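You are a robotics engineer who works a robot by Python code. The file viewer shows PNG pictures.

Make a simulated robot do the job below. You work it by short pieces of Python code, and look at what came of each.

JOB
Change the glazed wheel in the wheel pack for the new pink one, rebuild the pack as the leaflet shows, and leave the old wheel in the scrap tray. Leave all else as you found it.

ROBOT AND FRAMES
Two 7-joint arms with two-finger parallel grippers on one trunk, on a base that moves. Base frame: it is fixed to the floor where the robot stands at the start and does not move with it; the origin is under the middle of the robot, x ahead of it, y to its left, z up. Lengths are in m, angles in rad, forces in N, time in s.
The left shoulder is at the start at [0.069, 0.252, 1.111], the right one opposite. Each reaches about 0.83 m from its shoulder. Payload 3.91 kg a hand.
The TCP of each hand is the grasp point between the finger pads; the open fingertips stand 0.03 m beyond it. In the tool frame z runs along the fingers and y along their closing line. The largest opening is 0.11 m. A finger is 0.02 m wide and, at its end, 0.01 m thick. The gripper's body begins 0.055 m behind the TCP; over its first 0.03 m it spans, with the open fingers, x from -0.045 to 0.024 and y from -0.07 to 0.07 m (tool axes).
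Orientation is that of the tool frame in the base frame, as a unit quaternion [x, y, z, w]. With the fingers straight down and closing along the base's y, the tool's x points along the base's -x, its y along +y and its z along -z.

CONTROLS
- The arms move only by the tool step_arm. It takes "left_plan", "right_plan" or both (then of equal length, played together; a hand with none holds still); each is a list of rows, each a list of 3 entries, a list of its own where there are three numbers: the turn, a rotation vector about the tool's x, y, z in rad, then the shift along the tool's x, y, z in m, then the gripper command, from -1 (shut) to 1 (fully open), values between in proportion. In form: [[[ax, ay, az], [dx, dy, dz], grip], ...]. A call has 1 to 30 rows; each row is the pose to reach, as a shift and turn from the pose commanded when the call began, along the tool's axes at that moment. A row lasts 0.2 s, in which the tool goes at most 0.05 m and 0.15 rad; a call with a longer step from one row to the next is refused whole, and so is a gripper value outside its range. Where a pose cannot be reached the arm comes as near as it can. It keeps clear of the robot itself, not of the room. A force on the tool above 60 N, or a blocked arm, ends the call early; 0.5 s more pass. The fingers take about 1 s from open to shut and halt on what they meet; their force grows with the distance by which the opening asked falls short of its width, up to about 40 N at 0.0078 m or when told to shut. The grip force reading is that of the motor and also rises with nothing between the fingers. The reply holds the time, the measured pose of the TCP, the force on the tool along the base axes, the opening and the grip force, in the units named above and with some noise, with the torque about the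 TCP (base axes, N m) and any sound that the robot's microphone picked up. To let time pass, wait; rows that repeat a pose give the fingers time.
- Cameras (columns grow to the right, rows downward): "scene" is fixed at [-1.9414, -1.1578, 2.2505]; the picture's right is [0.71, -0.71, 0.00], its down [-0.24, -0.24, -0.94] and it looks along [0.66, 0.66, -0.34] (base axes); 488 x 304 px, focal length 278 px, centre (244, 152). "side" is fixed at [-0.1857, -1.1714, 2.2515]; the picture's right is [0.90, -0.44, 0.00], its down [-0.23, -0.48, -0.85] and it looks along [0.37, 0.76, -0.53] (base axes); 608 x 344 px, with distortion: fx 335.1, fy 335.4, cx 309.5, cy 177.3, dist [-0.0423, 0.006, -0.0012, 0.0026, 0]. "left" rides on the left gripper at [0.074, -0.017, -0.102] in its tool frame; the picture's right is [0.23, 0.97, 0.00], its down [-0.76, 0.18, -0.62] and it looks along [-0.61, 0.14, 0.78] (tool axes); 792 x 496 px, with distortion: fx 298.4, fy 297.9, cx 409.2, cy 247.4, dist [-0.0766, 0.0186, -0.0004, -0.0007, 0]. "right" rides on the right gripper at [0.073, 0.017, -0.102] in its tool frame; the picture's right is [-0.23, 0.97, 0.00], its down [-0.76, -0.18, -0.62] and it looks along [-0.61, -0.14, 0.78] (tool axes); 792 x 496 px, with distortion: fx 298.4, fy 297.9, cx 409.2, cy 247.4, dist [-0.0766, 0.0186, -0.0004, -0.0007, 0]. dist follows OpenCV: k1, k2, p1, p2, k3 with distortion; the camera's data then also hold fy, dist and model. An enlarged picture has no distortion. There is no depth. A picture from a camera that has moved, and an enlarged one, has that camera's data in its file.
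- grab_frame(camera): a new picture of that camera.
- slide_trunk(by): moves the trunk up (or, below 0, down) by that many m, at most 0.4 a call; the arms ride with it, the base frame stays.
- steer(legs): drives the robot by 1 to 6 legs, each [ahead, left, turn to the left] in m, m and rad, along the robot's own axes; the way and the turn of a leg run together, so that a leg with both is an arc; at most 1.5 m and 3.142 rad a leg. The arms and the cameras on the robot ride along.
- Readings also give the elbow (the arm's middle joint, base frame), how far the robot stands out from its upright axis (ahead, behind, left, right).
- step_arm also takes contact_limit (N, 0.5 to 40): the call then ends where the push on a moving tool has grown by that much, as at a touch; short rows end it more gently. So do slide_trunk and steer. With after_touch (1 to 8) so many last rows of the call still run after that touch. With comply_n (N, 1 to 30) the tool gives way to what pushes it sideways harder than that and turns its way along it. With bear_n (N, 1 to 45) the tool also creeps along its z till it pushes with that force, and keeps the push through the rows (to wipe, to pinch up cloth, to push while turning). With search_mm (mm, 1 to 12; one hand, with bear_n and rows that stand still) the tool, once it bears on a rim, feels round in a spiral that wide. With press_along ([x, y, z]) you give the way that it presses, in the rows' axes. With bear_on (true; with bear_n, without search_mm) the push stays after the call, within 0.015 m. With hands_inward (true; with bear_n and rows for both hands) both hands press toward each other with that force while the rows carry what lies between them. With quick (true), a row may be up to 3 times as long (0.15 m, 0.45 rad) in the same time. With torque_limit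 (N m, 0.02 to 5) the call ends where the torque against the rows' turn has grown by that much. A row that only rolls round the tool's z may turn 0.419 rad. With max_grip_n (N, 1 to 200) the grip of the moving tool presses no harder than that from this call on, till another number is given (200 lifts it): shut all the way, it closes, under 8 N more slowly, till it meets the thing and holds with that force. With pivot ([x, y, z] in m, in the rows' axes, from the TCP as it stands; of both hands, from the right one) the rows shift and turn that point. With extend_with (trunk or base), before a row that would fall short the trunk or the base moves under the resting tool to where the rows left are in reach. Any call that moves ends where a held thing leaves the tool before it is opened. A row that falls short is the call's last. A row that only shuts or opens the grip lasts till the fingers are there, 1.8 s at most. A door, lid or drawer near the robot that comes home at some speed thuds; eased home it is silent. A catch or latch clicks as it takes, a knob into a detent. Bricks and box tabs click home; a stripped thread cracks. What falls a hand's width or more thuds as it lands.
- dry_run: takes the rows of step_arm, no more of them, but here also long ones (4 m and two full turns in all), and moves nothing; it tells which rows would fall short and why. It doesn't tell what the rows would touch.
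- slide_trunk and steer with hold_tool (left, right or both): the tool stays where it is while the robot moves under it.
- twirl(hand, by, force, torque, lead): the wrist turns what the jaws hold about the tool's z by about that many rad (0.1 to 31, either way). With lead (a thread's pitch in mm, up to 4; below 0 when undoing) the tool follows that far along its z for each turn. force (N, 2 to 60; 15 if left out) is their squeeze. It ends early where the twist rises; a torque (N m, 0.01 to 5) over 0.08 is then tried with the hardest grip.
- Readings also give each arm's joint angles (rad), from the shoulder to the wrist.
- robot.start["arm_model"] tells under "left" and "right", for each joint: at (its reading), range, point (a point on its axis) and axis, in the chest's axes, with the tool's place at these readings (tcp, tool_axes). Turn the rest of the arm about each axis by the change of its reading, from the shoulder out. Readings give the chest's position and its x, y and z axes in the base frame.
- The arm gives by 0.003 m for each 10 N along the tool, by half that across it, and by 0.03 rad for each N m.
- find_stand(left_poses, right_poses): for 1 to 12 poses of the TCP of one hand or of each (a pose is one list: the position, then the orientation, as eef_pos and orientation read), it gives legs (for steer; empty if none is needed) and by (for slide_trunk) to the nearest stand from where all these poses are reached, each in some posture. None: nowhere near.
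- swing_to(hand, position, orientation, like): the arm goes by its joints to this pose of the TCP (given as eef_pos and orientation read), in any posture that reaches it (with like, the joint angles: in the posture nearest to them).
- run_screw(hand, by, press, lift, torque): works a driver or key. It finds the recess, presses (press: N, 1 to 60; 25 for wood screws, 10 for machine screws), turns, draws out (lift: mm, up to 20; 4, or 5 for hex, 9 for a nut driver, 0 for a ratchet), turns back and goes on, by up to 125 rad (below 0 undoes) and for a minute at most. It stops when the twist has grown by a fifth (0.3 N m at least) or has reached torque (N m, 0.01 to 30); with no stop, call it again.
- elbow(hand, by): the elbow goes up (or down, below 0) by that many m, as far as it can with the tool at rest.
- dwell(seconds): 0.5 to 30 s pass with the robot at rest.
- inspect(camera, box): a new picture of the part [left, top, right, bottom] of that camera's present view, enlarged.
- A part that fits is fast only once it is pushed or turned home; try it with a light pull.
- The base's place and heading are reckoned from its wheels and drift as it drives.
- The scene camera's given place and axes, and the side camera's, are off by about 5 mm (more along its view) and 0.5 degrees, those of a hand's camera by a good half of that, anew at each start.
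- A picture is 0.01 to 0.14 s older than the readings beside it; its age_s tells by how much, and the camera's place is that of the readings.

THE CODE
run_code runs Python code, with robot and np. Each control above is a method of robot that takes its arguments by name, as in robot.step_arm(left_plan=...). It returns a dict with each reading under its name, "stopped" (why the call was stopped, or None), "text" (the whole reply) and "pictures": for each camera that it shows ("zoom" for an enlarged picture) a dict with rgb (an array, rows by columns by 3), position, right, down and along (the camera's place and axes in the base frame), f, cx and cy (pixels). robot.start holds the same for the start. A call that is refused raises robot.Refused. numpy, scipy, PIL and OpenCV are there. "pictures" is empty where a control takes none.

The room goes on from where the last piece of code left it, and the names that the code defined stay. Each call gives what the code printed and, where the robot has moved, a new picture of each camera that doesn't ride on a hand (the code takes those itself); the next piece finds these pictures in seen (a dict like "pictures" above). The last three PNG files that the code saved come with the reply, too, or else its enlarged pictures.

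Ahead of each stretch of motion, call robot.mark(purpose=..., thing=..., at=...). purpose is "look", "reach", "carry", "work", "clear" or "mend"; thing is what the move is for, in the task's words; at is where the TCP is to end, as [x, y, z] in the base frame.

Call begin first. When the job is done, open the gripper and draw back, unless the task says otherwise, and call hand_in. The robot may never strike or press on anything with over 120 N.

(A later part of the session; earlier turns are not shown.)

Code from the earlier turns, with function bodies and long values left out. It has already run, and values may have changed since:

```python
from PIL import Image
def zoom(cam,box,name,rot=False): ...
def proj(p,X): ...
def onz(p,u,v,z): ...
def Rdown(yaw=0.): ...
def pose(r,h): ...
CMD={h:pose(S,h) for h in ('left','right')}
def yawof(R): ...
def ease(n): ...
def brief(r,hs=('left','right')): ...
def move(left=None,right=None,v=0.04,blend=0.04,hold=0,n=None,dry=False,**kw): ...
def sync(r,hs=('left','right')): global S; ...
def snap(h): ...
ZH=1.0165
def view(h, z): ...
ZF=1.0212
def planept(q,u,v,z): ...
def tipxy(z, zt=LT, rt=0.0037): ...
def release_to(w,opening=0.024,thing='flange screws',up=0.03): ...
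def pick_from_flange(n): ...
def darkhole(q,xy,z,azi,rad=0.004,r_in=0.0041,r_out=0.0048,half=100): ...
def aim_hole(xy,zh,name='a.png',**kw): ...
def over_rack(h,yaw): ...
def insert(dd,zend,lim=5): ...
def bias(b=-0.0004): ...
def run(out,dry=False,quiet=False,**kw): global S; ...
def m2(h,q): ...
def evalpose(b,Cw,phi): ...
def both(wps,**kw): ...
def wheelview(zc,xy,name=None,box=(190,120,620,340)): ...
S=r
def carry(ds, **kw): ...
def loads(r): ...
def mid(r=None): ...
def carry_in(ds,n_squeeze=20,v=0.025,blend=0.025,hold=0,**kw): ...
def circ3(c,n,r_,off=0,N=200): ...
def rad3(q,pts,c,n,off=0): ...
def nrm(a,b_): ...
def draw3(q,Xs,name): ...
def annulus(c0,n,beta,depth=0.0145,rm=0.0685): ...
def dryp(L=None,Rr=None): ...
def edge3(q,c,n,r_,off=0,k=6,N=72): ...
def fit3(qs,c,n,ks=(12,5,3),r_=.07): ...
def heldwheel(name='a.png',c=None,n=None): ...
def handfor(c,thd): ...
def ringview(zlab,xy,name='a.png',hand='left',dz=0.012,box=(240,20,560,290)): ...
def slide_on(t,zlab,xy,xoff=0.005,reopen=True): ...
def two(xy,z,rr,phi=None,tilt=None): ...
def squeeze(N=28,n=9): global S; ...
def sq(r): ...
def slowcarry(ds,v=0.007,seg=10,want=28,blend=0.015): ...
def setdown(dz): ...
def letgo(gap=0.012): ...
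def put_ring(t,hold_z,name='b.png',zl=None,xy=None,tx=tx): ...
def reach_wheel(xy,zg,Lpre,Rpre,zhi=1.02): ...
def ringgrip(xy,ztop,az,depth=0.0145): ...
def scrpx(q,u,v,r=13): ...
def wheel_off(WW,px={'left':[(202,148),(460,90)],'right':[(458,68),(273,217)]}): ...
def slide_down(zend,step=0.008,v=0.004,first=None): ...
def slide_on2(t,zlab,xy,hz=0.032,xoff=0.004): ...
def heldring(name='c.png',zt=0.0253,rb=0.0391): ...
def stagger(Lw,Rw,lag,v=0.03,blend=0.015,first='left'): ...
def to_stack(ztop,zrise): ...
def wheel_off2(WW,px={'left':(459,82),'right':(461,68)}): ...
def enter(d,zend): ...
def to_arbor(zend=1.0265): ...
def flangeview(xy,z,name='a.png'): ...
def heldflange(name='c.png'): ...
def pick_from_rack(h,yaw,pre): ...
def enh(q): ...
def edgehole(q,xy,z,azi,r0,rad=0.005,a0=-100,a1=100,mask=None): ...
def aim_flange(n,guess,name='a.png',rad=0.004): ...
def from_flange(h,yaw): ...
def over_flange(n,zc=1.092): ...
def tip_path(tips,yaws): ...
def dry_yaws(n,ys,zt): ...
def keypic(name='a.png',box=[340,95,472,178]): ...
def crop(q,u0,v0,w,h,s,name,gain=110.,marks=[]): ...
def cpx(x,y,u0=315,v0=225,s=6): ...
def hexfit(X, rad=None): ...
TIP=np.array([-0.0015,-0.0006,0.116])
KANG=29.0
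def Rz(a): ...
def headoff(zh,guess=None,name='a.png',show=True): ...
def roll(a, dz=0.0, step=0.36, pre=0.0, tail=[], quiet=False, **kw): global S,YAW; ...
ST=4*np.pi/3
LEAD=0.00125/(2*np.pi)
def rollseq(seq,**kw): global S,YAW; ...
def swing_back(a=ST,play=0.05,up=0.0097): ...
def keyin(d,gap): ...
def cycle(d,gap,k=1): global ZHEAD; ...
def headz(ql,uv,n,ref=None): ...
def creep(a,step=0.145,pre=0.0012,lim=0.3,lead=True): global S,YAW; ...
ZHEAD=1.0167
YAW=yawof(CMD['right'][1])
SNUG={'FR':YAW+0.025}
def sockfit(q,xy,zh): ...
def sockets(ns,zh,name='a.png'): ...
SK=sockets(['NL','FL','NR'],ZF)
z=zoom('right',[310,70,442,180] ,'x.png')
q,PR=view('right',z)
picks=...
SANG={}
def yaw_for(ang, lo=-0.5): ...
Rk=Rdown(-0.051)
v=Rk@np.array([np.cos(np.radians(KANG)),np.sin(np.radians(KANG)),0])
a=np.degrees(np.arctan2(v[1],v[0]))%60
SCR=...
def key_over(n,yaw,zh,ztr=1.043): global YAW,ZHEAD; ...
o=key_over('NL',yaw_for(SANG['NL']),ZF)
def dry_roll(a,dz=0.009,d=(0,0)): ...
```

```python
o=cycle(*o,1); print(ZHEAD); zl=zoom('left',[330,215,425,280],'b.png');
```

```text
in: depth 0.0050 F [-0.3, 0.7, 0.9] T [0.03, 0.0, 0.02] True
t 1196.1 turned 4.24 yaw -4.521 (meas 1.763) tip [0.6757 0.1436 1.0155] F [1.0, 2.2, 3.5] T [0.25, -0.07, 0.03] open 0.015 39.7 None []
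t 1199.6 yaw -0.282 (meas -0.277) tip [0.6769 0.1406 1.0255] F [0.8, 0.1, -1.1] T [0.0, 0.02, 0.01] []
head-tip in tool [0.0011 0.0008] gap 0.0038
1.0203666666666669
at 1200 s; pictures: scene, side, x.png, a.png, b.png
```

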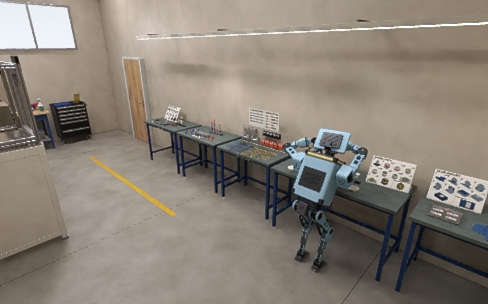

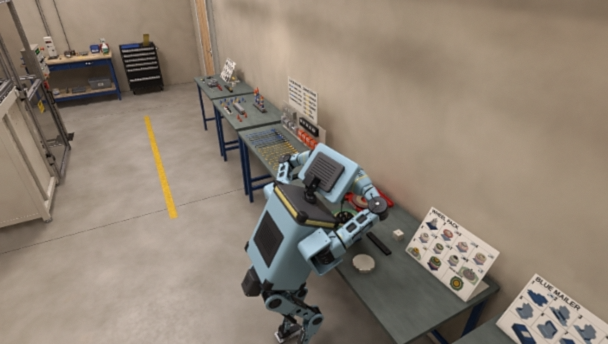

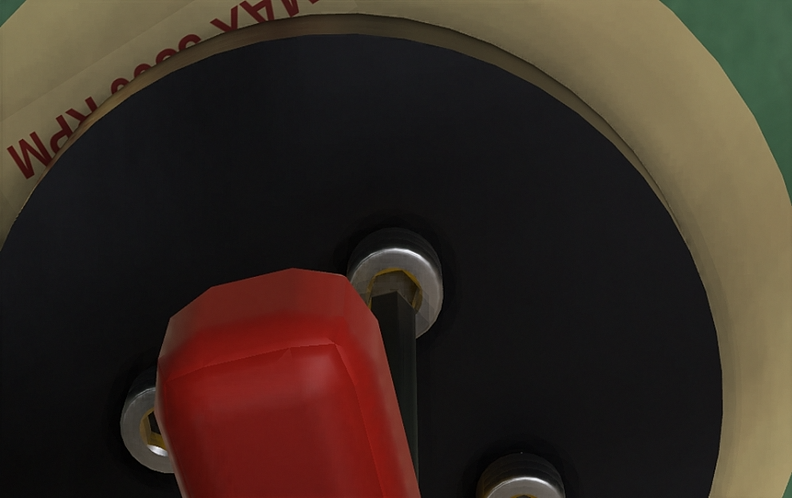

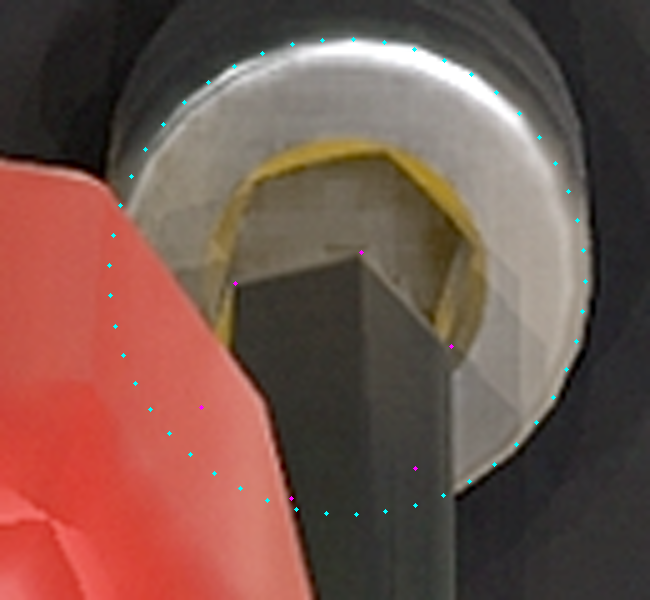

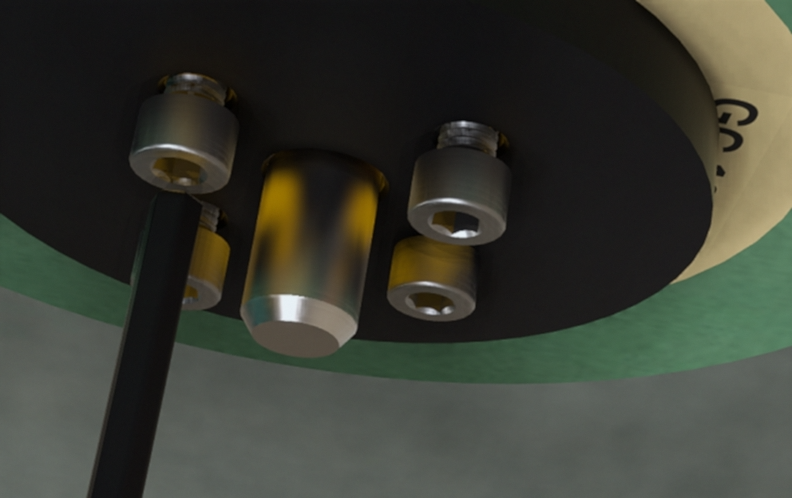

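```python
def snug(n,o):
    global YAW,ZHEAD
    if not keyin(*o): print('not in'); return False
    r,x=creep(ST,step=0.145); ZHEAD-=LEAD*x
    if r['stopped']: CMD['right']=pose(S,'right'); SNUG[n]=YAW+0.025; return True
    return False
o=cycle(*o,4); print(ZHEAD)
if o is not None: ok=snug('NL',o); print(ok,SNUG)
zl=zoom('left',[330,215,425,280],'b.png');
```

```text
in: depth 0.0037 F [-0.1, 1.0, -0.1] T [0.05, -0.09, 0.02] True
t 1205.0 turned 4.24 yaw -4.521 (meas 1.758) tip [0.6765 0.1439 1.0152] F [1.6, 1.1, 4.0] T [0.1, -0.16, -0.03] open 0.015 40.0 None []
t 1208.6 yaw -0.282 (meas -0.279) tip [0.6759 0.1414 1.0236] F [1.1, -0.1, -1.3] T [0.01, 0.01, 0.0] []
head-tip in tool [0.0001 0.0001] gap 0.0039
in: depth 0.0046 F [0.2, 0.7, 0.3] T [0.01, -0.04, 0.04] True
t 1213.9 turned 4.24 yaw -4.521 (meas 1.762) tip [0.6778 0.1421 1.0148] F [1.4, 1.5, 3.8] T [0.25, -0.03, -0.01] open 0.015 39.9 None []
t 1217.6 yaw -0.282 (meas -0.277) tip [0.6744 0.1419 1.0225] F [-0.4, -0.3, 0.7] T [-0.03, -0.02, 0.02] []
head-tip in tool [-0.0001  0.0003] gap 0.0036
in: depth 0.0038 F [-0.6, 0.9, 0.1] T [0.03, -0.03, -0.01] True
t 1222.9 turned 4.24 yaw -4.521 (meas 1.758) tip [0.6771 0.1423 1.0135] F [0.2, 1.1, 2.9] T [0.19, 0.04, 0.02] open 0.015 39.9 None []
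t 1226.6 yaw -0.282 (meas -0.279) tip [0.6766 0.1407 1.021 ] F [0.9, 1.2, 0.2] T [0.03, 0.0, -0.01] []
head-tip in tool [ 0.0012 -0.0003] gap 0.0033
in: depth 0.0046 F [0.6, -0.8, 1.9] T [-0.03, -0.06, 0.01] False
t 1231.4 turned 4.24 yaw -4.521 (meas 1.761) tip [0.6775 0.1435 1.0127] F [1.4, 0.4, 6.5] T [0.09, -0.24, 0.0] open 0.015 40.1 None []
t 1235.0 yaw -0.282 (meas -0.279) tip [0.6759 0.142  1.0205] F [-0.5, 0.0, 0.0] T [-0.02, 0.0, 0.01] []
head-tip in tool [-0.0001  0.0003] gap 0.0031
1.017033333333334
in: depth 0.0031 F [0.4, 0.3, 0.3] T [-0.02, -0.02, -0.04] True
t 1243.7 turned 4.036 yaw -4.318 (meas 1.965) tip [0.6773 0.143  1.0114] F [1.2, -0.3, 0.0] T [0.09, -0.03, 0.0] open 0.015 39.4
    ['stopped in row 30 (right hand): the torque grew by the amount asked; the commanded pose is now the measured one']
True {'FR': -1.647693656406421, 'NL': np.float64(-4.293144184327365)}
at 1244 s; pictures: scene, side, x.png, a.png, b.png
```

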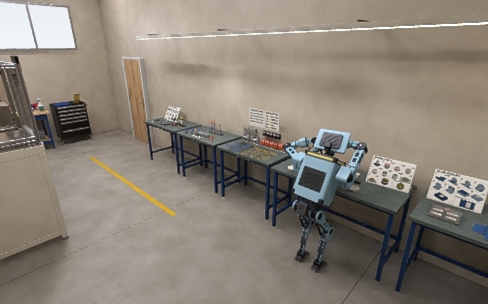

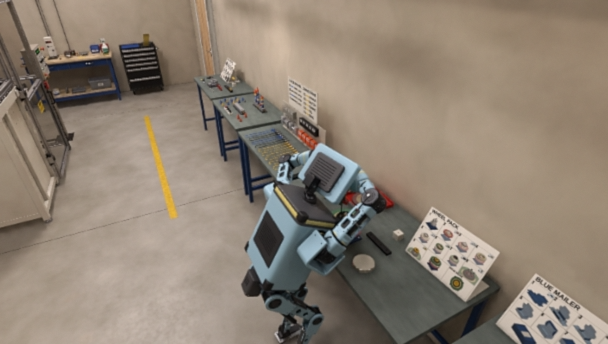

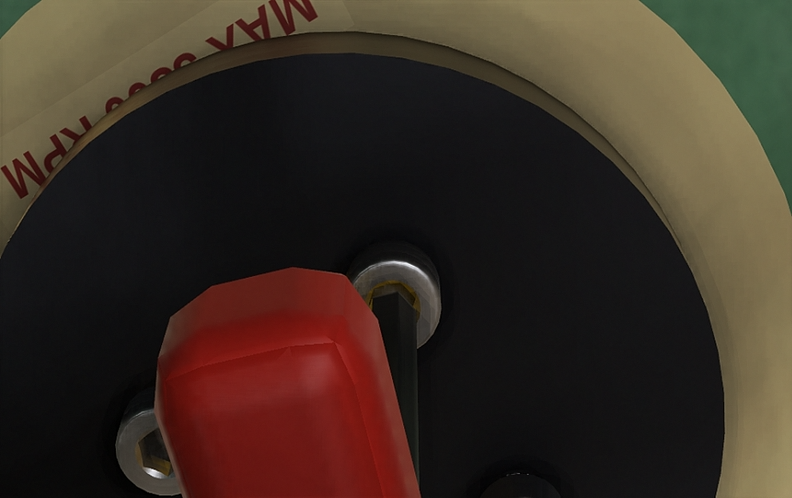

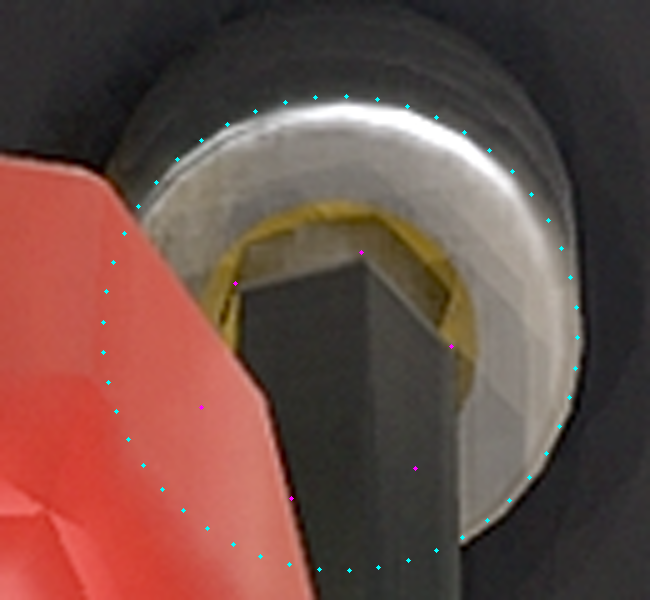

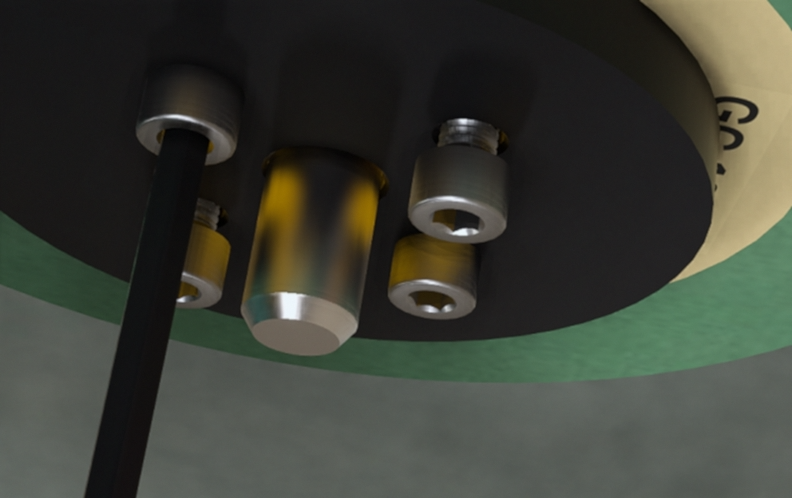

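```python
TIP=np.array([-0.0017,-0.0004,0.116])
def key_over(n,yaw,zh,ztr=1.042):
    global YAW,ZHEAD,S
    robot.mark(purpose='work',thing='flange screws',at=(np.r_[SCR[n],zh+0.004]-Rdown(yaw)@TIP).tolist())
    P,R=CMD['right']; tip=P+R@TIP; y0=YAW+0.03
    r=move(right=tip_path([tip+[0,0,0.011]],[y0]),v=0.005,quiet=True); YAW=y0
    P,R=CMD['right']; t0=P+R@TIP; t1=np.r_[SCR[n],zh+0.004]; a=y0-yaw
    N=max(12,int(np.ceil(abs(a)/0.26))+3); rows=[]
    for u in ease(N):
        s=np.clip((u-0.22)/0.56,0,1); s=s*s*(3-2*s); up=min(1,u/0.25); dn=min(1,(1-u)/0.25)
        zt=t0[2]+(ztr-t0[2])*np.sin(up*np.pi/2) if u<0.5 else t1[2]+(ztr-t1[2])*np.sin(dn*np.pi/2)
        tp=np.r_[t0[:2]+(t1[:2]-t0[:2])*s,zt]; x=a*u
        rows.append([[0,0,float(x)],(R.T@(tp-R@Rz(x)@TIP-P)).tolist(),-1])
    rows.append(rows[-1]); t_=robot.dry_run(right_plan=rows)['text']
    if 'every row' not in t_: print(t_); return None
    print('max step',np.abs(np.diff([0]+[w[0][2] for w in rows])).max())
    r=robot.step_arm(right_plan=rows); S=r; brief(r,('right',))
    if r['stopped']: sync(r,('right',)); return None
    CMD['right']=(t1-R@Rz(a)@TIP,R@Rz(a)); YAW=yaw; ZHEAD=zh
    d,gap,qt=headoff(zh); zoom('left',[330,215,425,280],'b.png'); return d,gap
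SK=None
o=key_over('FL',yaw_for(SANG['FL']),ZF); dry_roll(ST+0.05)
```

```text
max step 0.23247506239532634
Traceback (most recent call last):
  File "code211", line 22, in <module>
    o=key_over('FL',yaw_for(SANG['FL']),ZF); dry_roll(ST+0.05)
  File "code211", line 17, in key_over
    r=robot.step_arm(right_plan=rows); S=r; brief(r,('right',))
Refused: row 2 steps farther than a row can; nothing moved
at 1245 s; pictures: scene, side
```

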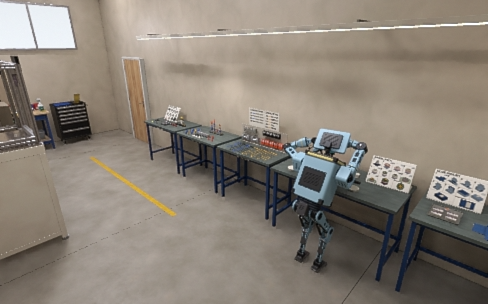

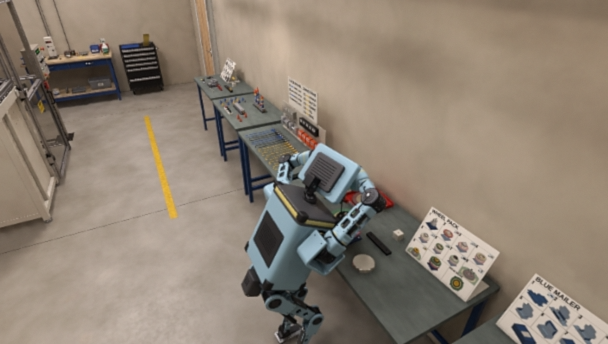

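```python
def key_over(n,yaw,zh,ztr=1.044,lift=True):
    global YAW,ZHEAD,S
    robot.mark(purpose='work',thing='flange screws',at=(np.r_[SCR[n],zh+0.004]-Rdown(yaw)@TIP).tolist())
    if lift:
        P,R=CMD['right']; tip=P+R@TIP; y0=YAW+0.03
        r=move(right=tip_path([tip+[0,0,0.011]],[y0]),v=0.005,quiet=True); YAW=y0
    P,R=CMD['right']; t0=P+R@TIP; t1=np.r_[SCR[n],zh+0.004]; a=YAW-yaw
    N=max(10,int(np.ceil(abs(a)/0.26))+3); rows=[]
    for u in ease(N):
        s=np.clip((u-0.22)/0.56,0,1); s=s*s*(3-2*s); up=min(1,u/0.25); dn=min(1,(1-u)/0.25)
        zt=t0[2]+(ztr-t0[2])*np.sin(up*np.pi/2) if u<0.5 else t1[2]+(ztr-t1[2])*np.sin(dn*np.pi/2)
        tp=np.r_[t0[:2]+(t1[:2]-t0[:2])*s,zt]; x=a*u
        rows.append([[0,0,float(x)],(R.T@(tp-R@Rz(x)@TIP-P)).tolist(),-1])
    rows.append(rows[-1]); t_=robot.dry_run(right_plan=rows)['text']
    if 'every row' not in t_: print(t_); return None
    ms=np.abs(np.diff([0]+[w[0][2] for w in rows])).max()
    r=robot.step_arm(right_plan=rows,**({'quick':True} if ms>0.148 else {})); S=r; brief(r,('right',))
    if r['stopped']: sync(r,('right',)); return None
    CMD['right']=(t1-R@Rz(a)@TIP,R@Rz(a)); YAW=yaw; ZHEAD=zh
    d,gap,qt=headoff(zh); zoom('left',[330,215,425,280],'b.png'); return d,gap
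o=key_over('FL',yaw_for(SANG['FL']),ZF,ztr=1.036,lift=False); dry_roll(ST+0.05)
```

```text
t 1249.4 stopped: None
  right [0.7102 0.1437 1.1419] yaw -0.004 z [ 0.002 -0.006 -1.   ] F [0.7, -0.1, -0.8] T [0.02, 0.01, 0.0] open 0.015 gf 40.3 q [ 2.48  0.04 -1.38  1.57 -1.14  1.77 -1.53]
  >> right joints allow a turn about the tool's z of: [3.142, -1.571]
head-tip in tool [-0.0007 -0.0001] gap 0.0043
-4.25 every row is in reach
at 1249 s; pictures: scene, side, x.png, a.png, b.png
```

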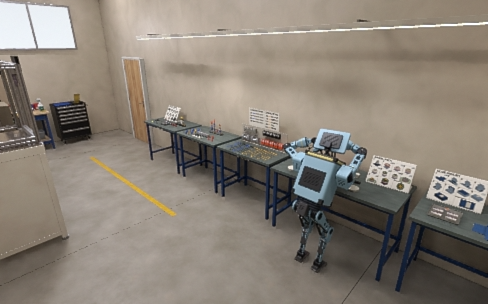

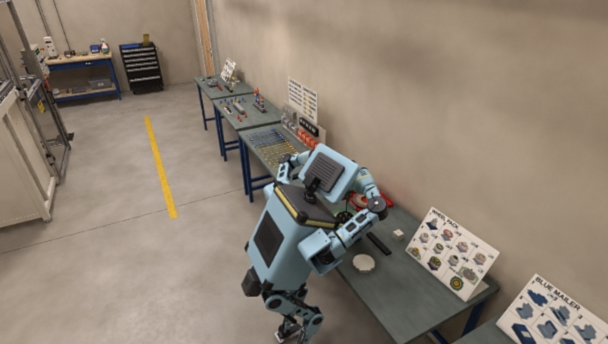

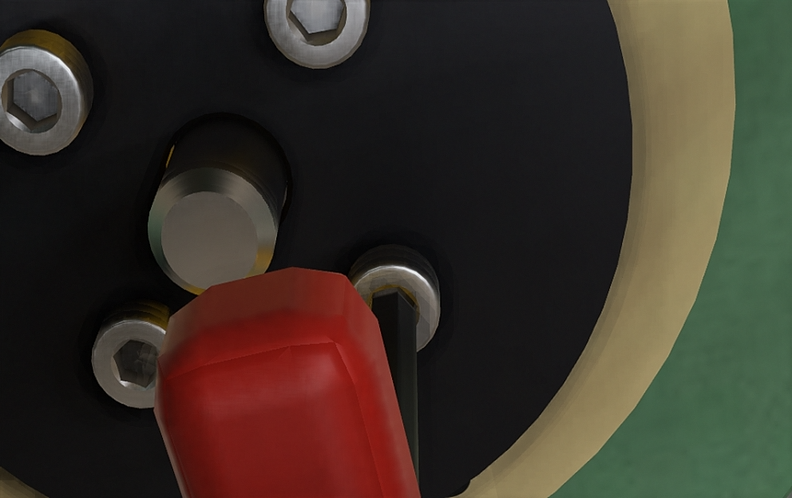

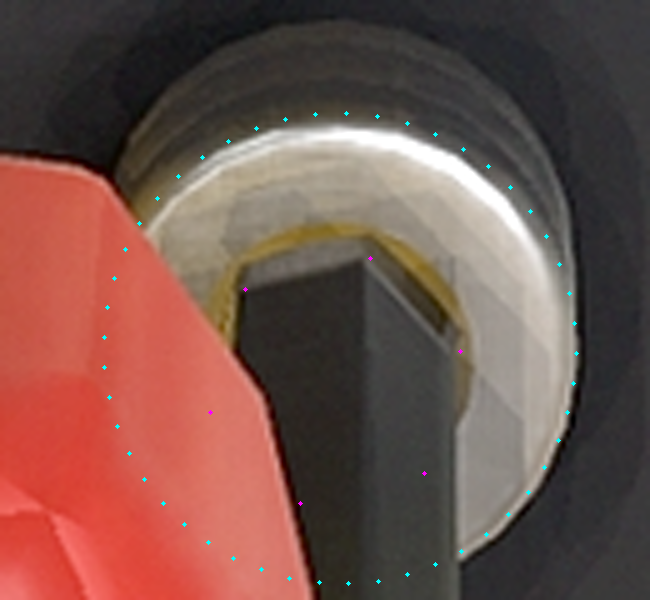

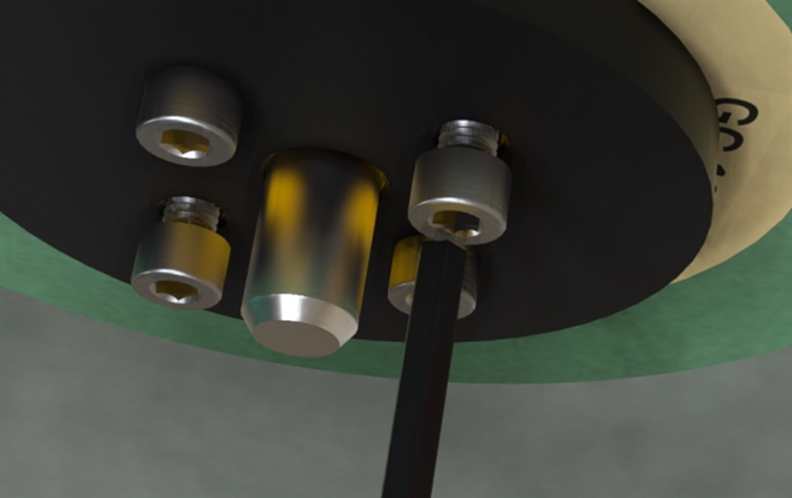

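```python
TIP=np.array([-0.0017,-0.0005,0.116]); o=(o[0]+[-0.0002,0],o[1])
o=cycle(*o,5); print(ZHEAD)
if o is not None: ok=snug('FL',o); print(ok,SNUG)
zl=zoom('left',[330,215,425,280],'b.png');
```

```text
in: depth 0.0037 F [0.7, -0.3, 0.5] T [-0.05, -0.02, -0.01] True
t 1254.7 turned 4.24 yaw -4.249 (meas 2.034) tip [0.7126 0.1433 1.0161] F [-0.9, 0.6, 3.6] T [-0.03, 0.1, -0.04] open 0.015 40.0 None []
t 1258.3 yaw -0.011 (meas -0.006) tip [0.7152 0.1433 1.0241] F [-0.1, 0.9, -0.4] T [0.02, -0.01, 0.01] []
head-tip in tool [ 0.0009 -0.0004] gap 0.0040
in: depth 0.0047 F [-1.1, 0.2, 5.0] T [0.02, -0.03, 0.01] False
t 1263.1 turned 4.24 yaw -4.249 (meas 2.036) tip [0.7132 0.1434 1.0159] F [0.6, 0.3, 8.6] T [0.02, -0.03, -0.01] open 0.015 40.2 None []
t 1266.9 yaw -0.011 (meas -0.006) tip [0.713  0.1427 1.0215] F [0.0, -0.7, -0.2] T [0.02, 0.03, 0.0] []
head-tip in tool [-0.0005 -0.0001] gap 0.0022
in: depth 0.0044 F [0.2, 0.7, 0.9] T [0.0, -0.02, -0.02] True
t 1271.8 turned 4.24 yaw -4.249 (meas 2.036) tip [0.7135 0.1446 1.0136] F [-1.6, 1.4, 3.3] T [0.08, 0.09, 0.02] open 0.015 40.0 None []
t 1275.4 yaw -0.011 (meas -0.004) tip [0.7138 0.1428 1.0226] F [0.1, 0.7, -0.2] T [0.0, -0.03, 0.03] []
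head-tip in tool [ 0.001  -0.0002] gap 0.0037
in: depth 0.0047 F [-0.5, 0.3, -0.1] T [0.01, -0.02, 0.01] True
t 1280.9 turned 4.24 yaw -4.249 (meas 2.033) tip [0.713  0.1448 1.0134] F [-0.3, 1.7, 4.1] T [0.18, 0.08, 0.01] open 0.015 39.8 None []
t 1284.5 yaw -0.011 (meas -0.004) tip [0.7138 0.1447 1.0218] F [-0.3, 0.2, -0.5] T [0.01, -0.01, -0.01] []
head-tip in tool [ 0.     -0.0003] gap 0.0032
in: depth 0.0042 F [0.2, 1.0, 3.7] T [0.01, 0.01, 0.01] False
t 1289.3 turned 4.24 yaw -4.249 (meas 2.043) tip [0.7128 0.144  1.0126] F [-0.8, 2.2, 5.7] T [0.21, 0.05, 0.01] open 0.015 40.0 None []
t 1293.0 yaw -0.011 (meas -0.004) tip [0.7135 0.1415 1.0191] F [0.2, -0.1, -0.4] T [0.01, 0.0, 0.01] []
head-tip in tool [0.0001 0.0003] gap 0.0028
1.017033333333334
in: depth 0.0039 F [-0.2, -0.3, 1.2] T [-0.02, 0.03, -0.01] True
t 1301.7 turned 4.158 yaw -4.168 (meas 2.115) tip [0.7148 0.1437 1.0121] F [0.3, 0.7, 0.1] T [0.07, 0.0, 0.01] open 0.015 39.6
    ['stopped in row 30 (right hand): the torque grew by the amount asked; the commanded pose is now the measured one']
True {'FR': -1.647693656406421, 'NL': np.float64(-4.293144184327365), 'FL': np.float64(-4.143224785785998)}
at 1302 s; pictures: scene, side, x.png, a.png, b.png
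```

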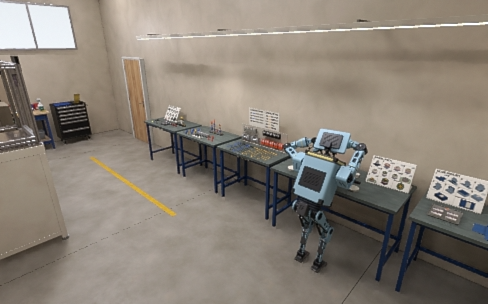

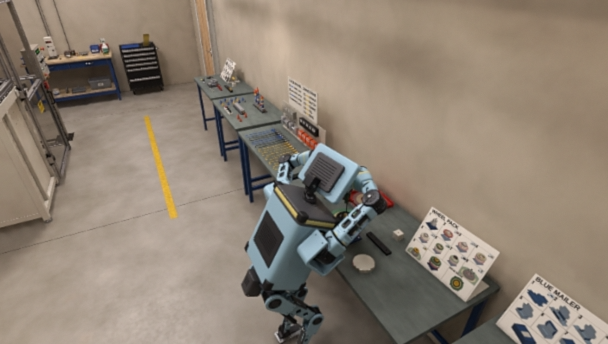

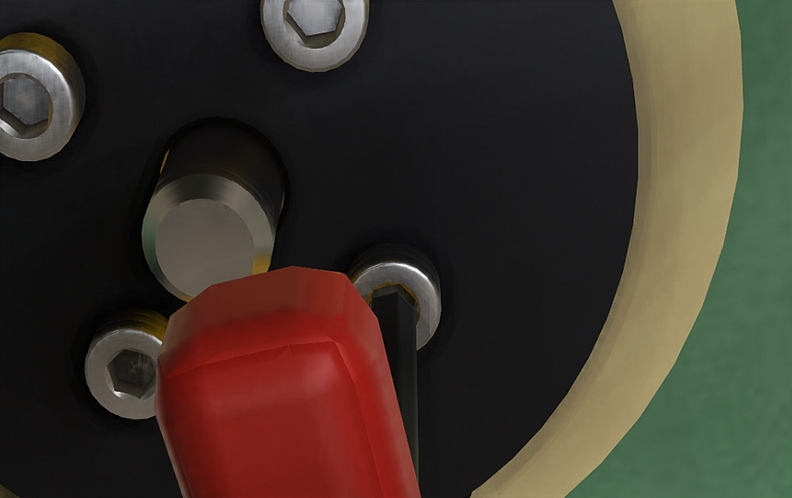

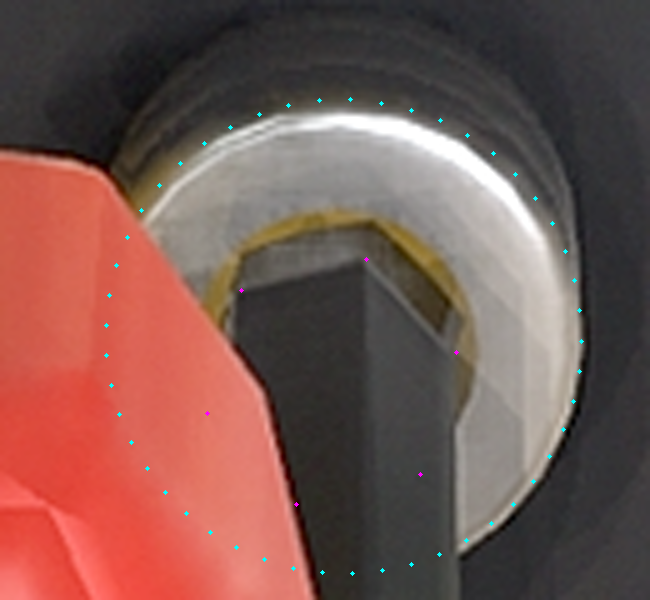

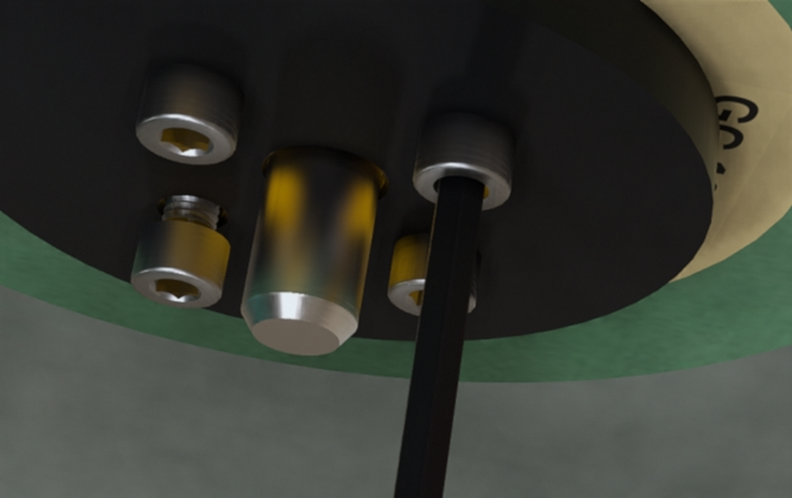

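```python
o=key_over('NR',yaw_for(SANG['NR']),ZF,ztr=1.046); dry_roll(ST+0.05)
```

```text
t 1307.4 stopped: None
  right [0.6726 0.1061 1.1401] yaw 0.130 z [ 0.  0. -1.] F [-0.6, 0.6, -0.4] T [-0.02, -0.01, 0.02] open 0.015 gf 39.9 q [ 2.51  0.17 -1.36  1.79 -1.07  1.73 -1.56]
  >> right joints allow a turn about the tool's z of: [2.094, -1.571]
head-tip in tool [-0.0015 -0.0004] gap 0.0029
-4.11 every row is in reach
at 1307 s; pictures: scene, side, x.png, a.png, b.png
```

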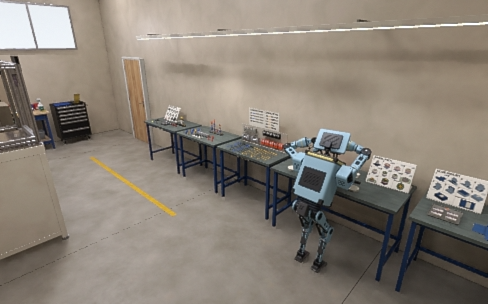

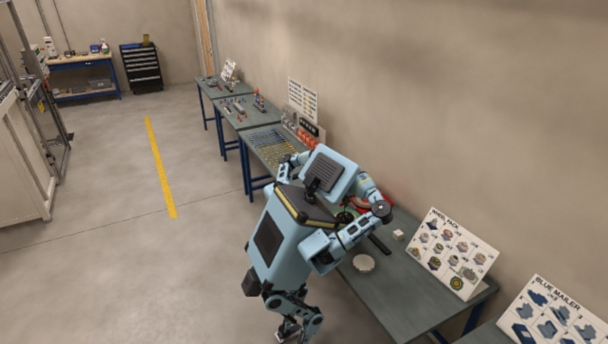

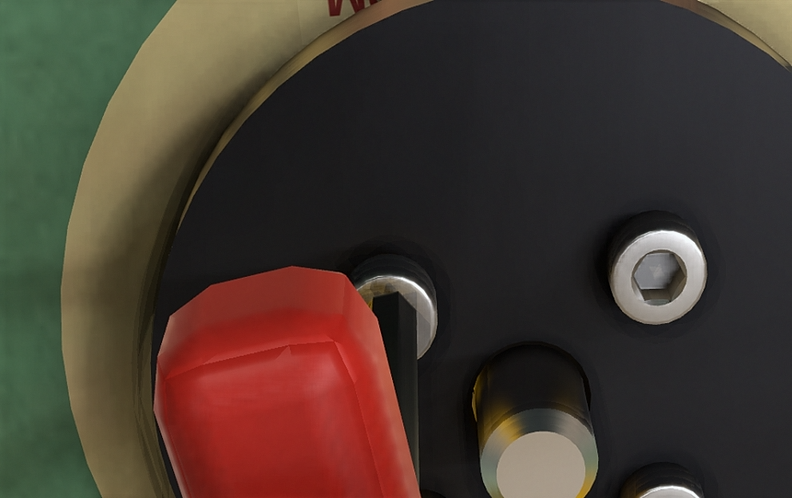

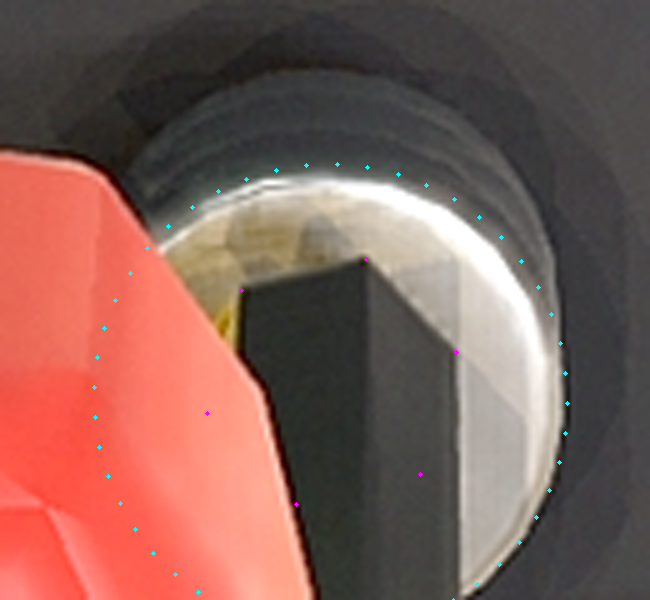

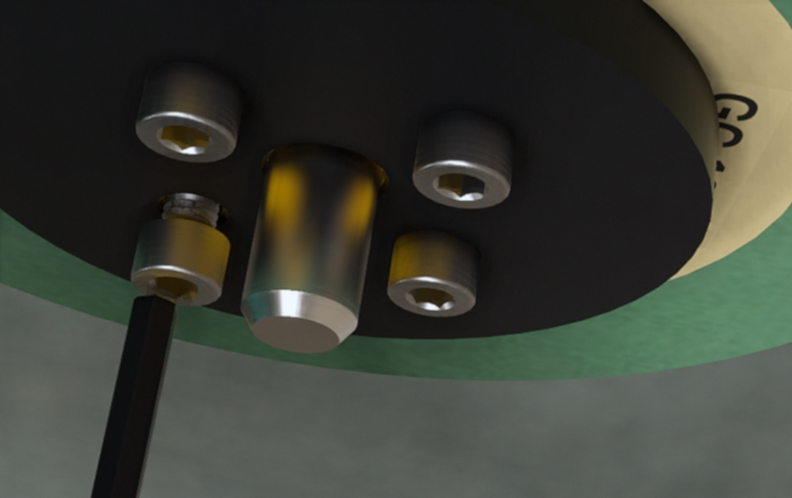

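```python
o=(np.array([-0.0019,-0.0004]),0.0032)
o=cycle(*o,5); print(ZHEAD)
if o is not None: ok=snug('NR',o); print(ok,SNUG)
zl=zoom('left',[330,215,425,280],'b.png');
```

```text
in: depth 0.0046 F [0.6, -0.2, 0.8] T [-0.03, 0.0, 0.0] True
t 1312.8 turned 4.24 yaw -4.113 (meas 2.177) tip [0.6779 0.1047 1.0151] F [-1.0, -0.6, 2.7] T [-0.04, 0.17, -0.02] open 0.015 39.6 None []
t 1316.5 yaw 0.126 (meas 0.134) tip [0.6789 0.1054 1.0236] F [-0.3, 0.3, -0.8] T [-0.03, 0.0, 0.02] []
head-tip in tool [0.0005 0.0001] gap 0.0032
in: depth 0.0051 F [-0.4, 0.1, 0.4] T [-0.02, -0.01, 0.02] True
t 1321.5 turned 4.24 yaw -4.113 (meas 2.177) tip [0.6763 0.1067 1.0158] F [-0.7, 0.6, 2.5] T [0.07, 0.09, 0.02] open 0.015 40.8 None []
t 1325.2 yaw 0.126 (meas 0.132) tip [0.677  0.1061 1.0242] F [-0.2, 0.2, -0.4] T [0.0, -0.01, 0.03] []
head-tip in tool [0.0007 0.    ] gap 0.0043
in: depth 0.0059 F [0.1, -1.2, 0.2] T [-0.01, -0.06, -0.04] True
t 1330.5 turned 4.24 yaw -4.113 (meas 2.170) tip [0.6775 0.1055 1.0146] F [-0.3, -1.3, 4.3] T [-0.13, 0.0, 0.0] open 0.015 40.2 None []
t 1334.2 yaw 0.126 (meas 0.134) tip [0.6779 0.1057 1.0217] F [0.0, 0.1, -0.7] T [0.01, 0.01, 0.01] []
head-tip in tool [ 0.0009 -0.0001] gap 0.0030
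in: depth 0.0055 F [0.3, -0.6, 3.1] T [-0.06, -0.06, 0.0] False
t 1338.8 turned 4.24 yaw -4.113 (meas 2.177) tip [0.6774 0.1064 1.0129] F [0.9, 0.3, 6.7] T [-0.04, -0.1, 0.05] open 0.015 39.3 None []
t 1342.4 yaw 0.126 (meas 0.134) tip [0.6774 0.1056 1.0195] F [-0.6, -0.8, -0.1] T [-0.03, 0.01, -0.01] []
head-tip in tool [-0.0002  0.0003] gap 0.0016
in: depth 0.0045 F [1.0, -0.5, 1.0] T [-0.03, -0.02, -0.01] True
t 1347.2 turned 4.24 yaw -4.113 (meas 2.174) tip [0.6773 0.1061 1.0136] F [0.2, -1.7, -0.8] T [-0.11, -0.03, -0.01] open 0.015 40.4 None []
t 1350.9 yaw 0.126 (meas 0.134) tip [0.6774 0.1049 1.0227] F [-0.6, -0.6, -0.6] T [-0.03, 0.01, -0.01] []
head-tip in tool [-0.0003  0.    ] gap 0.0058
1.017033333333334
in: depth 0.0031 F [0.2, -0.2, 1.1] T [-0.03, -0.02, -0.04] True
t 1359.5 turned 4.130 yaw -4.004 (meas 2.279) tip [0.677  0.107  1.0119] F [-0.8, -0.6, 2.1] T [-0.09, 0.08, 0.0] open 0.015 40.2
    ['stopped in row 30 (right hand): the torque grew by the amount asked; the commanded pose is now the measured one']
True {'FR': -1.647693656406421, 'NL': np.float64(-4.293144184327365), 'FL': np.float64(-4.143224785785998), 'NR': np.float64(-3.979459163624561)}
at 1360 s; pictures: scene, side, x.png, a.png, b.png
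```

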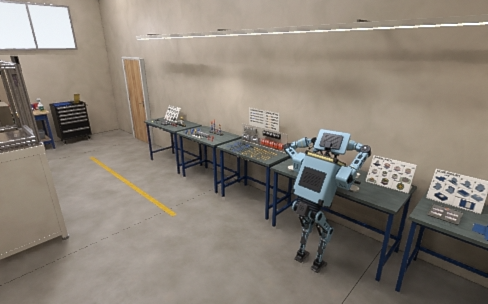

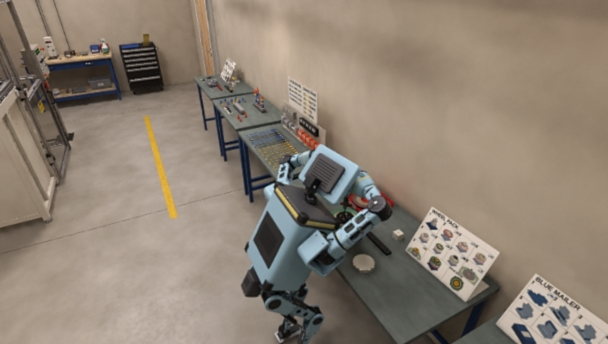

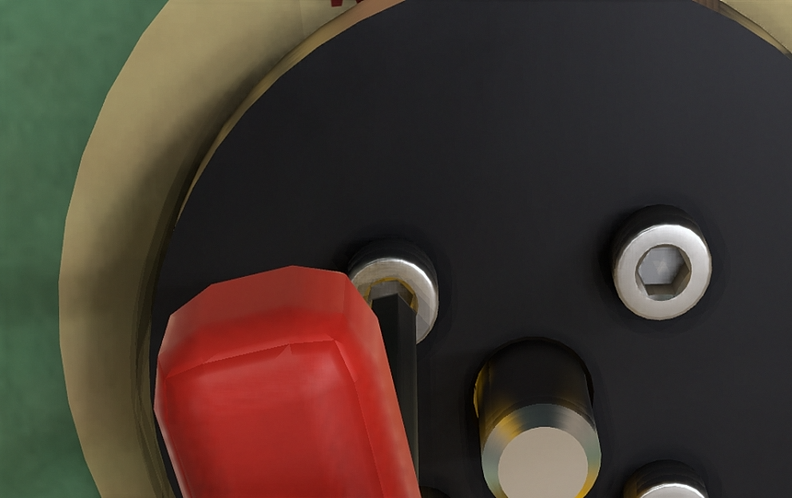

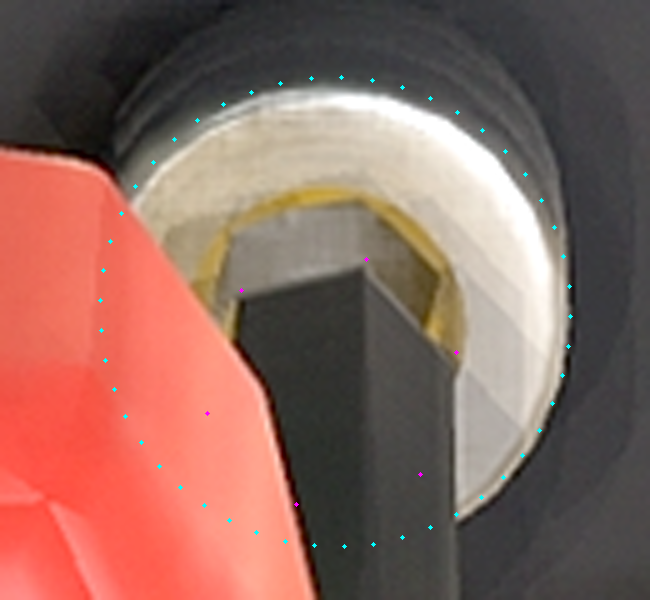

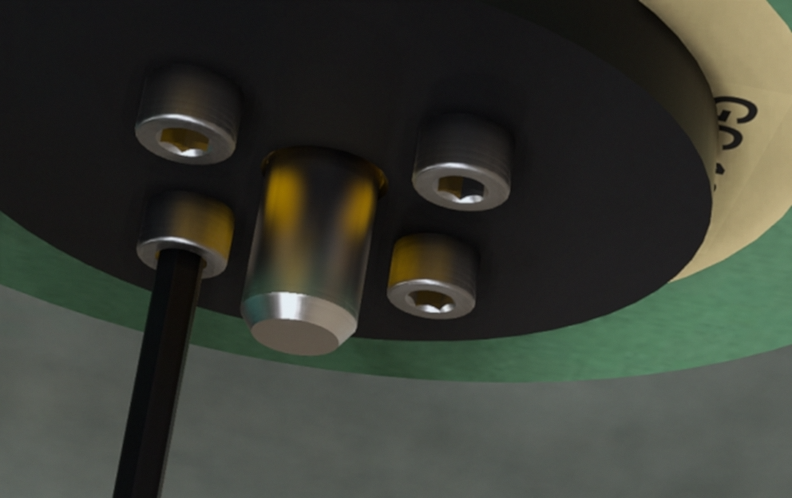

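```python
def tighten(want=0.8,step=0.035,nmax=8,first=None,pre=0.001):
    global S,YAW
    T=np.r_[TIP[:2],0]
    for i in range(nmax):
        x=first if (first and i==0) else step; z_=pre if i==0 else 0; P,R=CMD['right']; k=int(np.ceil(x/0.035))
        rows=[[[0,0,x*(j+1)/k],(T-Rz(x*(j+1)/k)@T+[0,0,z_]).tolist(),-1] for j in range(k)]; rows+=[rows[-1]]
        r=robot.step_arm(right_plan=rows); S=r; CMD['right']=(P+R@(T-Rz(x)@T+[0,0,z_]),R@Rz(x)); YAW-=x
        ym=yawof(pose(r,'right')[1]); lag=(ym-YAW+np.pi)%(2*np.pi)-np.pi
        print('yaw %.3f lag %.3f'%(YAW,lag),'F',r['right_force'],'T',r['right_torque'],'open',r['right_opening'],r['right_finger_force'],r['stopped'],[l for l in r['text'].split('\n') if not l.startswith(('t:','left_','right_','trunk travel','robot x','stands out','chest ','left j','right j'))])
        if r['stopped'] or r['right_torque'][2]>=want or r['right_opening']>0.0165: break
    return r
robot.mark(purpose='work',thing='flange screws',at=CMD['right'][0].tolist())
r=tighten(want=0.7,nmax=6)
```

```text
yaw -4.039 lag 0.005 F [-0.9, -0.6, 2.1] T [-0.02, -0.03, 0.08] open 0.015 39.7 None []
yaw -4.074 lag 0.015 F [-2.3, 1.0, 3.1] T [0.01, -0.04, 0.32] open 0.015 39.8 None []
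yaw -4.109 lag 0.015 F [-1.8, 1.3, 2.8] T [0.03, -0.01, 0.31] open 0.015 40.0 None []
yaw -4.144 lag 0.013 F [-2.6, 1.8, 3.2] T [-0.02, -0.01, 0.34] open 0.015 39.9 None []
yaw -4.179 lag 0.014 F [-1.9, 1.2, 3.9] T [-0.04, 0.03, 0.37] open 0.015 39.8 None []
yaw -4.214 lag 0.014 F [-3.4, 1.1, 3.2] T [0.0, -0.01, 0.43] open 0.015 40.1 None []
at 1363 s; pictures: scene, side
```

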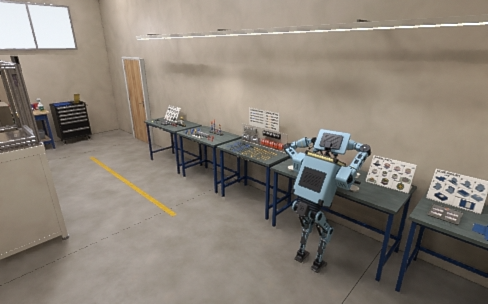

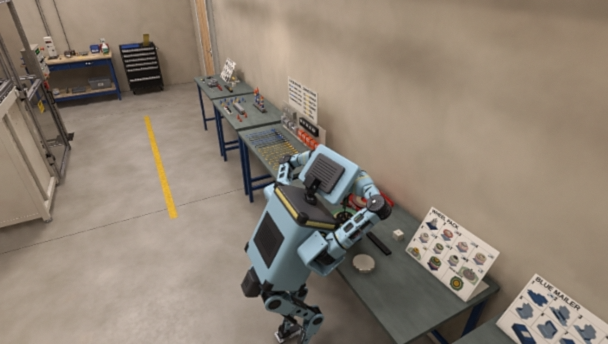

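```python
dry_roll(0.4,dz=0.0)
r=tighten(want=0.78,step=0.07,nmax=5,pre=0.0003)
```

```text
-4.61 every row is in reach
yaw -4.284 lag 0.018 F [-1.4, -1.9, 3.2] T [-0.03, -0.05, 0.45] open 0.015 40.5 None []
yaw -4.354 lag 0.016 F [-1.3, 0.3, 3.6] T [-0.02, -0.09, 0.5] open 0.015 39.8 None []
yaw -4.424 lag 0.016 F [-1.7, -0.4, 2.9] T [-0.07, -0.02, 0.53] open 0.015 39.5 None []
yaw -4.494 lag 0.017 F [-0.9, 1.2, 2.1] T [-0.08, -0.1, 0.54] open 0.015 40.5 None []
yaw -4.564 lag 0.021 F [-1.8, 1.9, 2.2] T [0.02, 0.03, 0.55] open 0.015 40.2 None []
at 1367 s; pictures: scene, side
```

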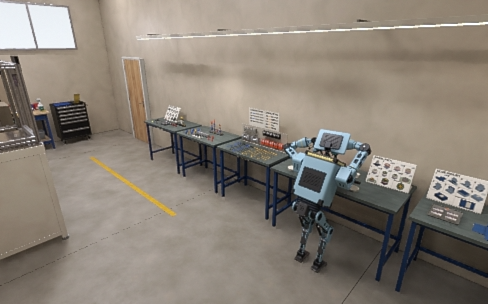

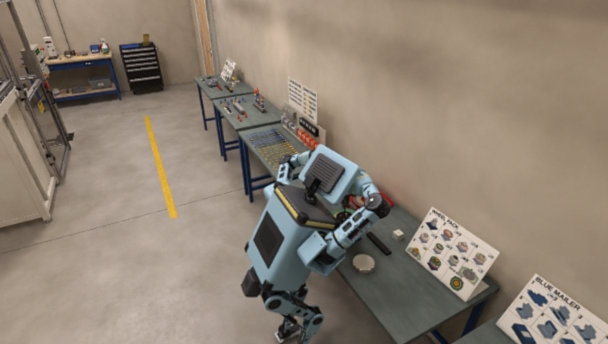

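```python
def sockets2(ns,zh,box,name='a.png'):
    snap('right'); z=zoom('right',box,'x.png'); q,PR=view('right',z); tiles=[]; out={}
    for n in ns:
        u,v=proj(q,np.r_[SCR[n],zh])[0]
        if not (40<u<q['rgb'].shape[1]-40 and 40<v<q['rgb'].shape[0]-40): print(n,'not in view',u,v); continue
        b=sockfit(q,SCR[n],zh); out[n]=b; a=b[2]+np.radians(60*np.arange(6)); uv=proj(q,np.c_[b[:2]+0.00358*np.c_[np.cos(a),np.sin(a)],np.full(6,zh-0.0004)])
        u0,v0=int(u)-40,int(v)-40; crop(q,u0,v0,80,80,4,'t.png',gain=200.,marks=[(tuple(p),(255,0,0)) for p in uv]); tiles.append(np.array(Image.open('t.png')))
        print(n,b[:2],b[:2]-SCR[n],'corner angle %.1f'%(np.degrees(b[2])%60),'yaw %.3f'%yaw_for(np.degrees(b[2])),'from the stop %.3f'%(-0.5+(SNUG[n]-0.025+0.5)%(np.pi/3)))
    if tiles: Image.fromarray(np.hstack(tiles)).save(name)
    return out
SK=sockets2(['FL','NL','FR'],ZH,[335,115,485,225])
```

```text
FL [0.7147 0.1443] [0.0017 0.0005] corner angle 32.2 yaw 0.022 from the stop 0.021
NL [0.6768 0.1423] [ 0.0008 -0.0007] corner angle 0.0 yaw 0.506 from the stop -0.129
FR [0.7149 0.1074] [0.0011 0.0006] corner angle 59.3 yaw 0.493 from the stop 0.422
at 1367 s; pictures: x.png, t.png, a.png
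```

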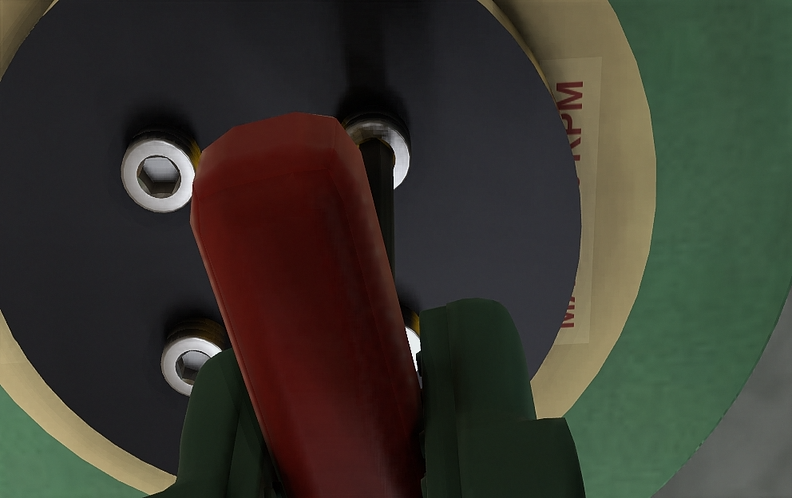

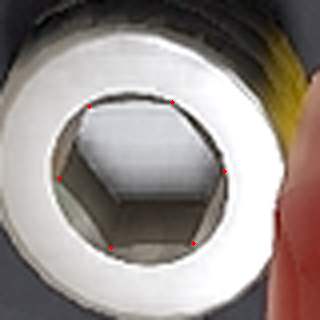

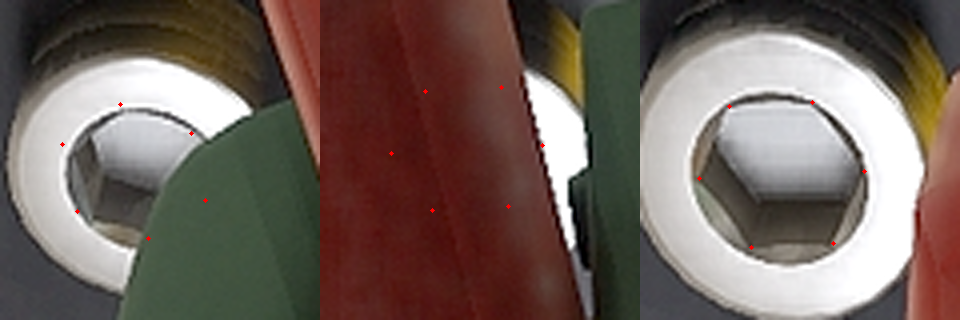

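```python
TIP=np.array([-0.0019,-0.0005,0.116])
def key_out():
    global YAW
    P,R=CMD['right']; tip=P+R@TIP; y0=YAW+0.045; R1=Rdown(y0)
    out={'right':[(tip+[0,0,dz]-R1@TIP,R1,-1) for dz in (0.0008,0.004,0.009,0.012)]}
    r=run(out,quiet=True); YAW=y0; return r
key_out()
o=key_over('FL',SNUG['FL']+np.pi/3-0.005,ZH,ztr=1.046,lift=False)
```

```text
t 1370.1 stopped: None
  right [0.7165 0.1409 1.1353] yaw -3.100 z [ 0.004  0.002 -1.   ] F [0.3, 0.1, -0.3] T [0.05, 0.01, -0.02] open 0.015 gf 40.0 q [ 2.53  0.06 -1.43  1.57 -1.11  1.73  1.53]
  >> right joints allow a turn about the tool's z of: [1.571, -4.538]
head-tip in tool [-0.0009 -0.0017] gap 0.0030
at 1370 s; pictures: scene, side, x.png, a.png, b.png
```

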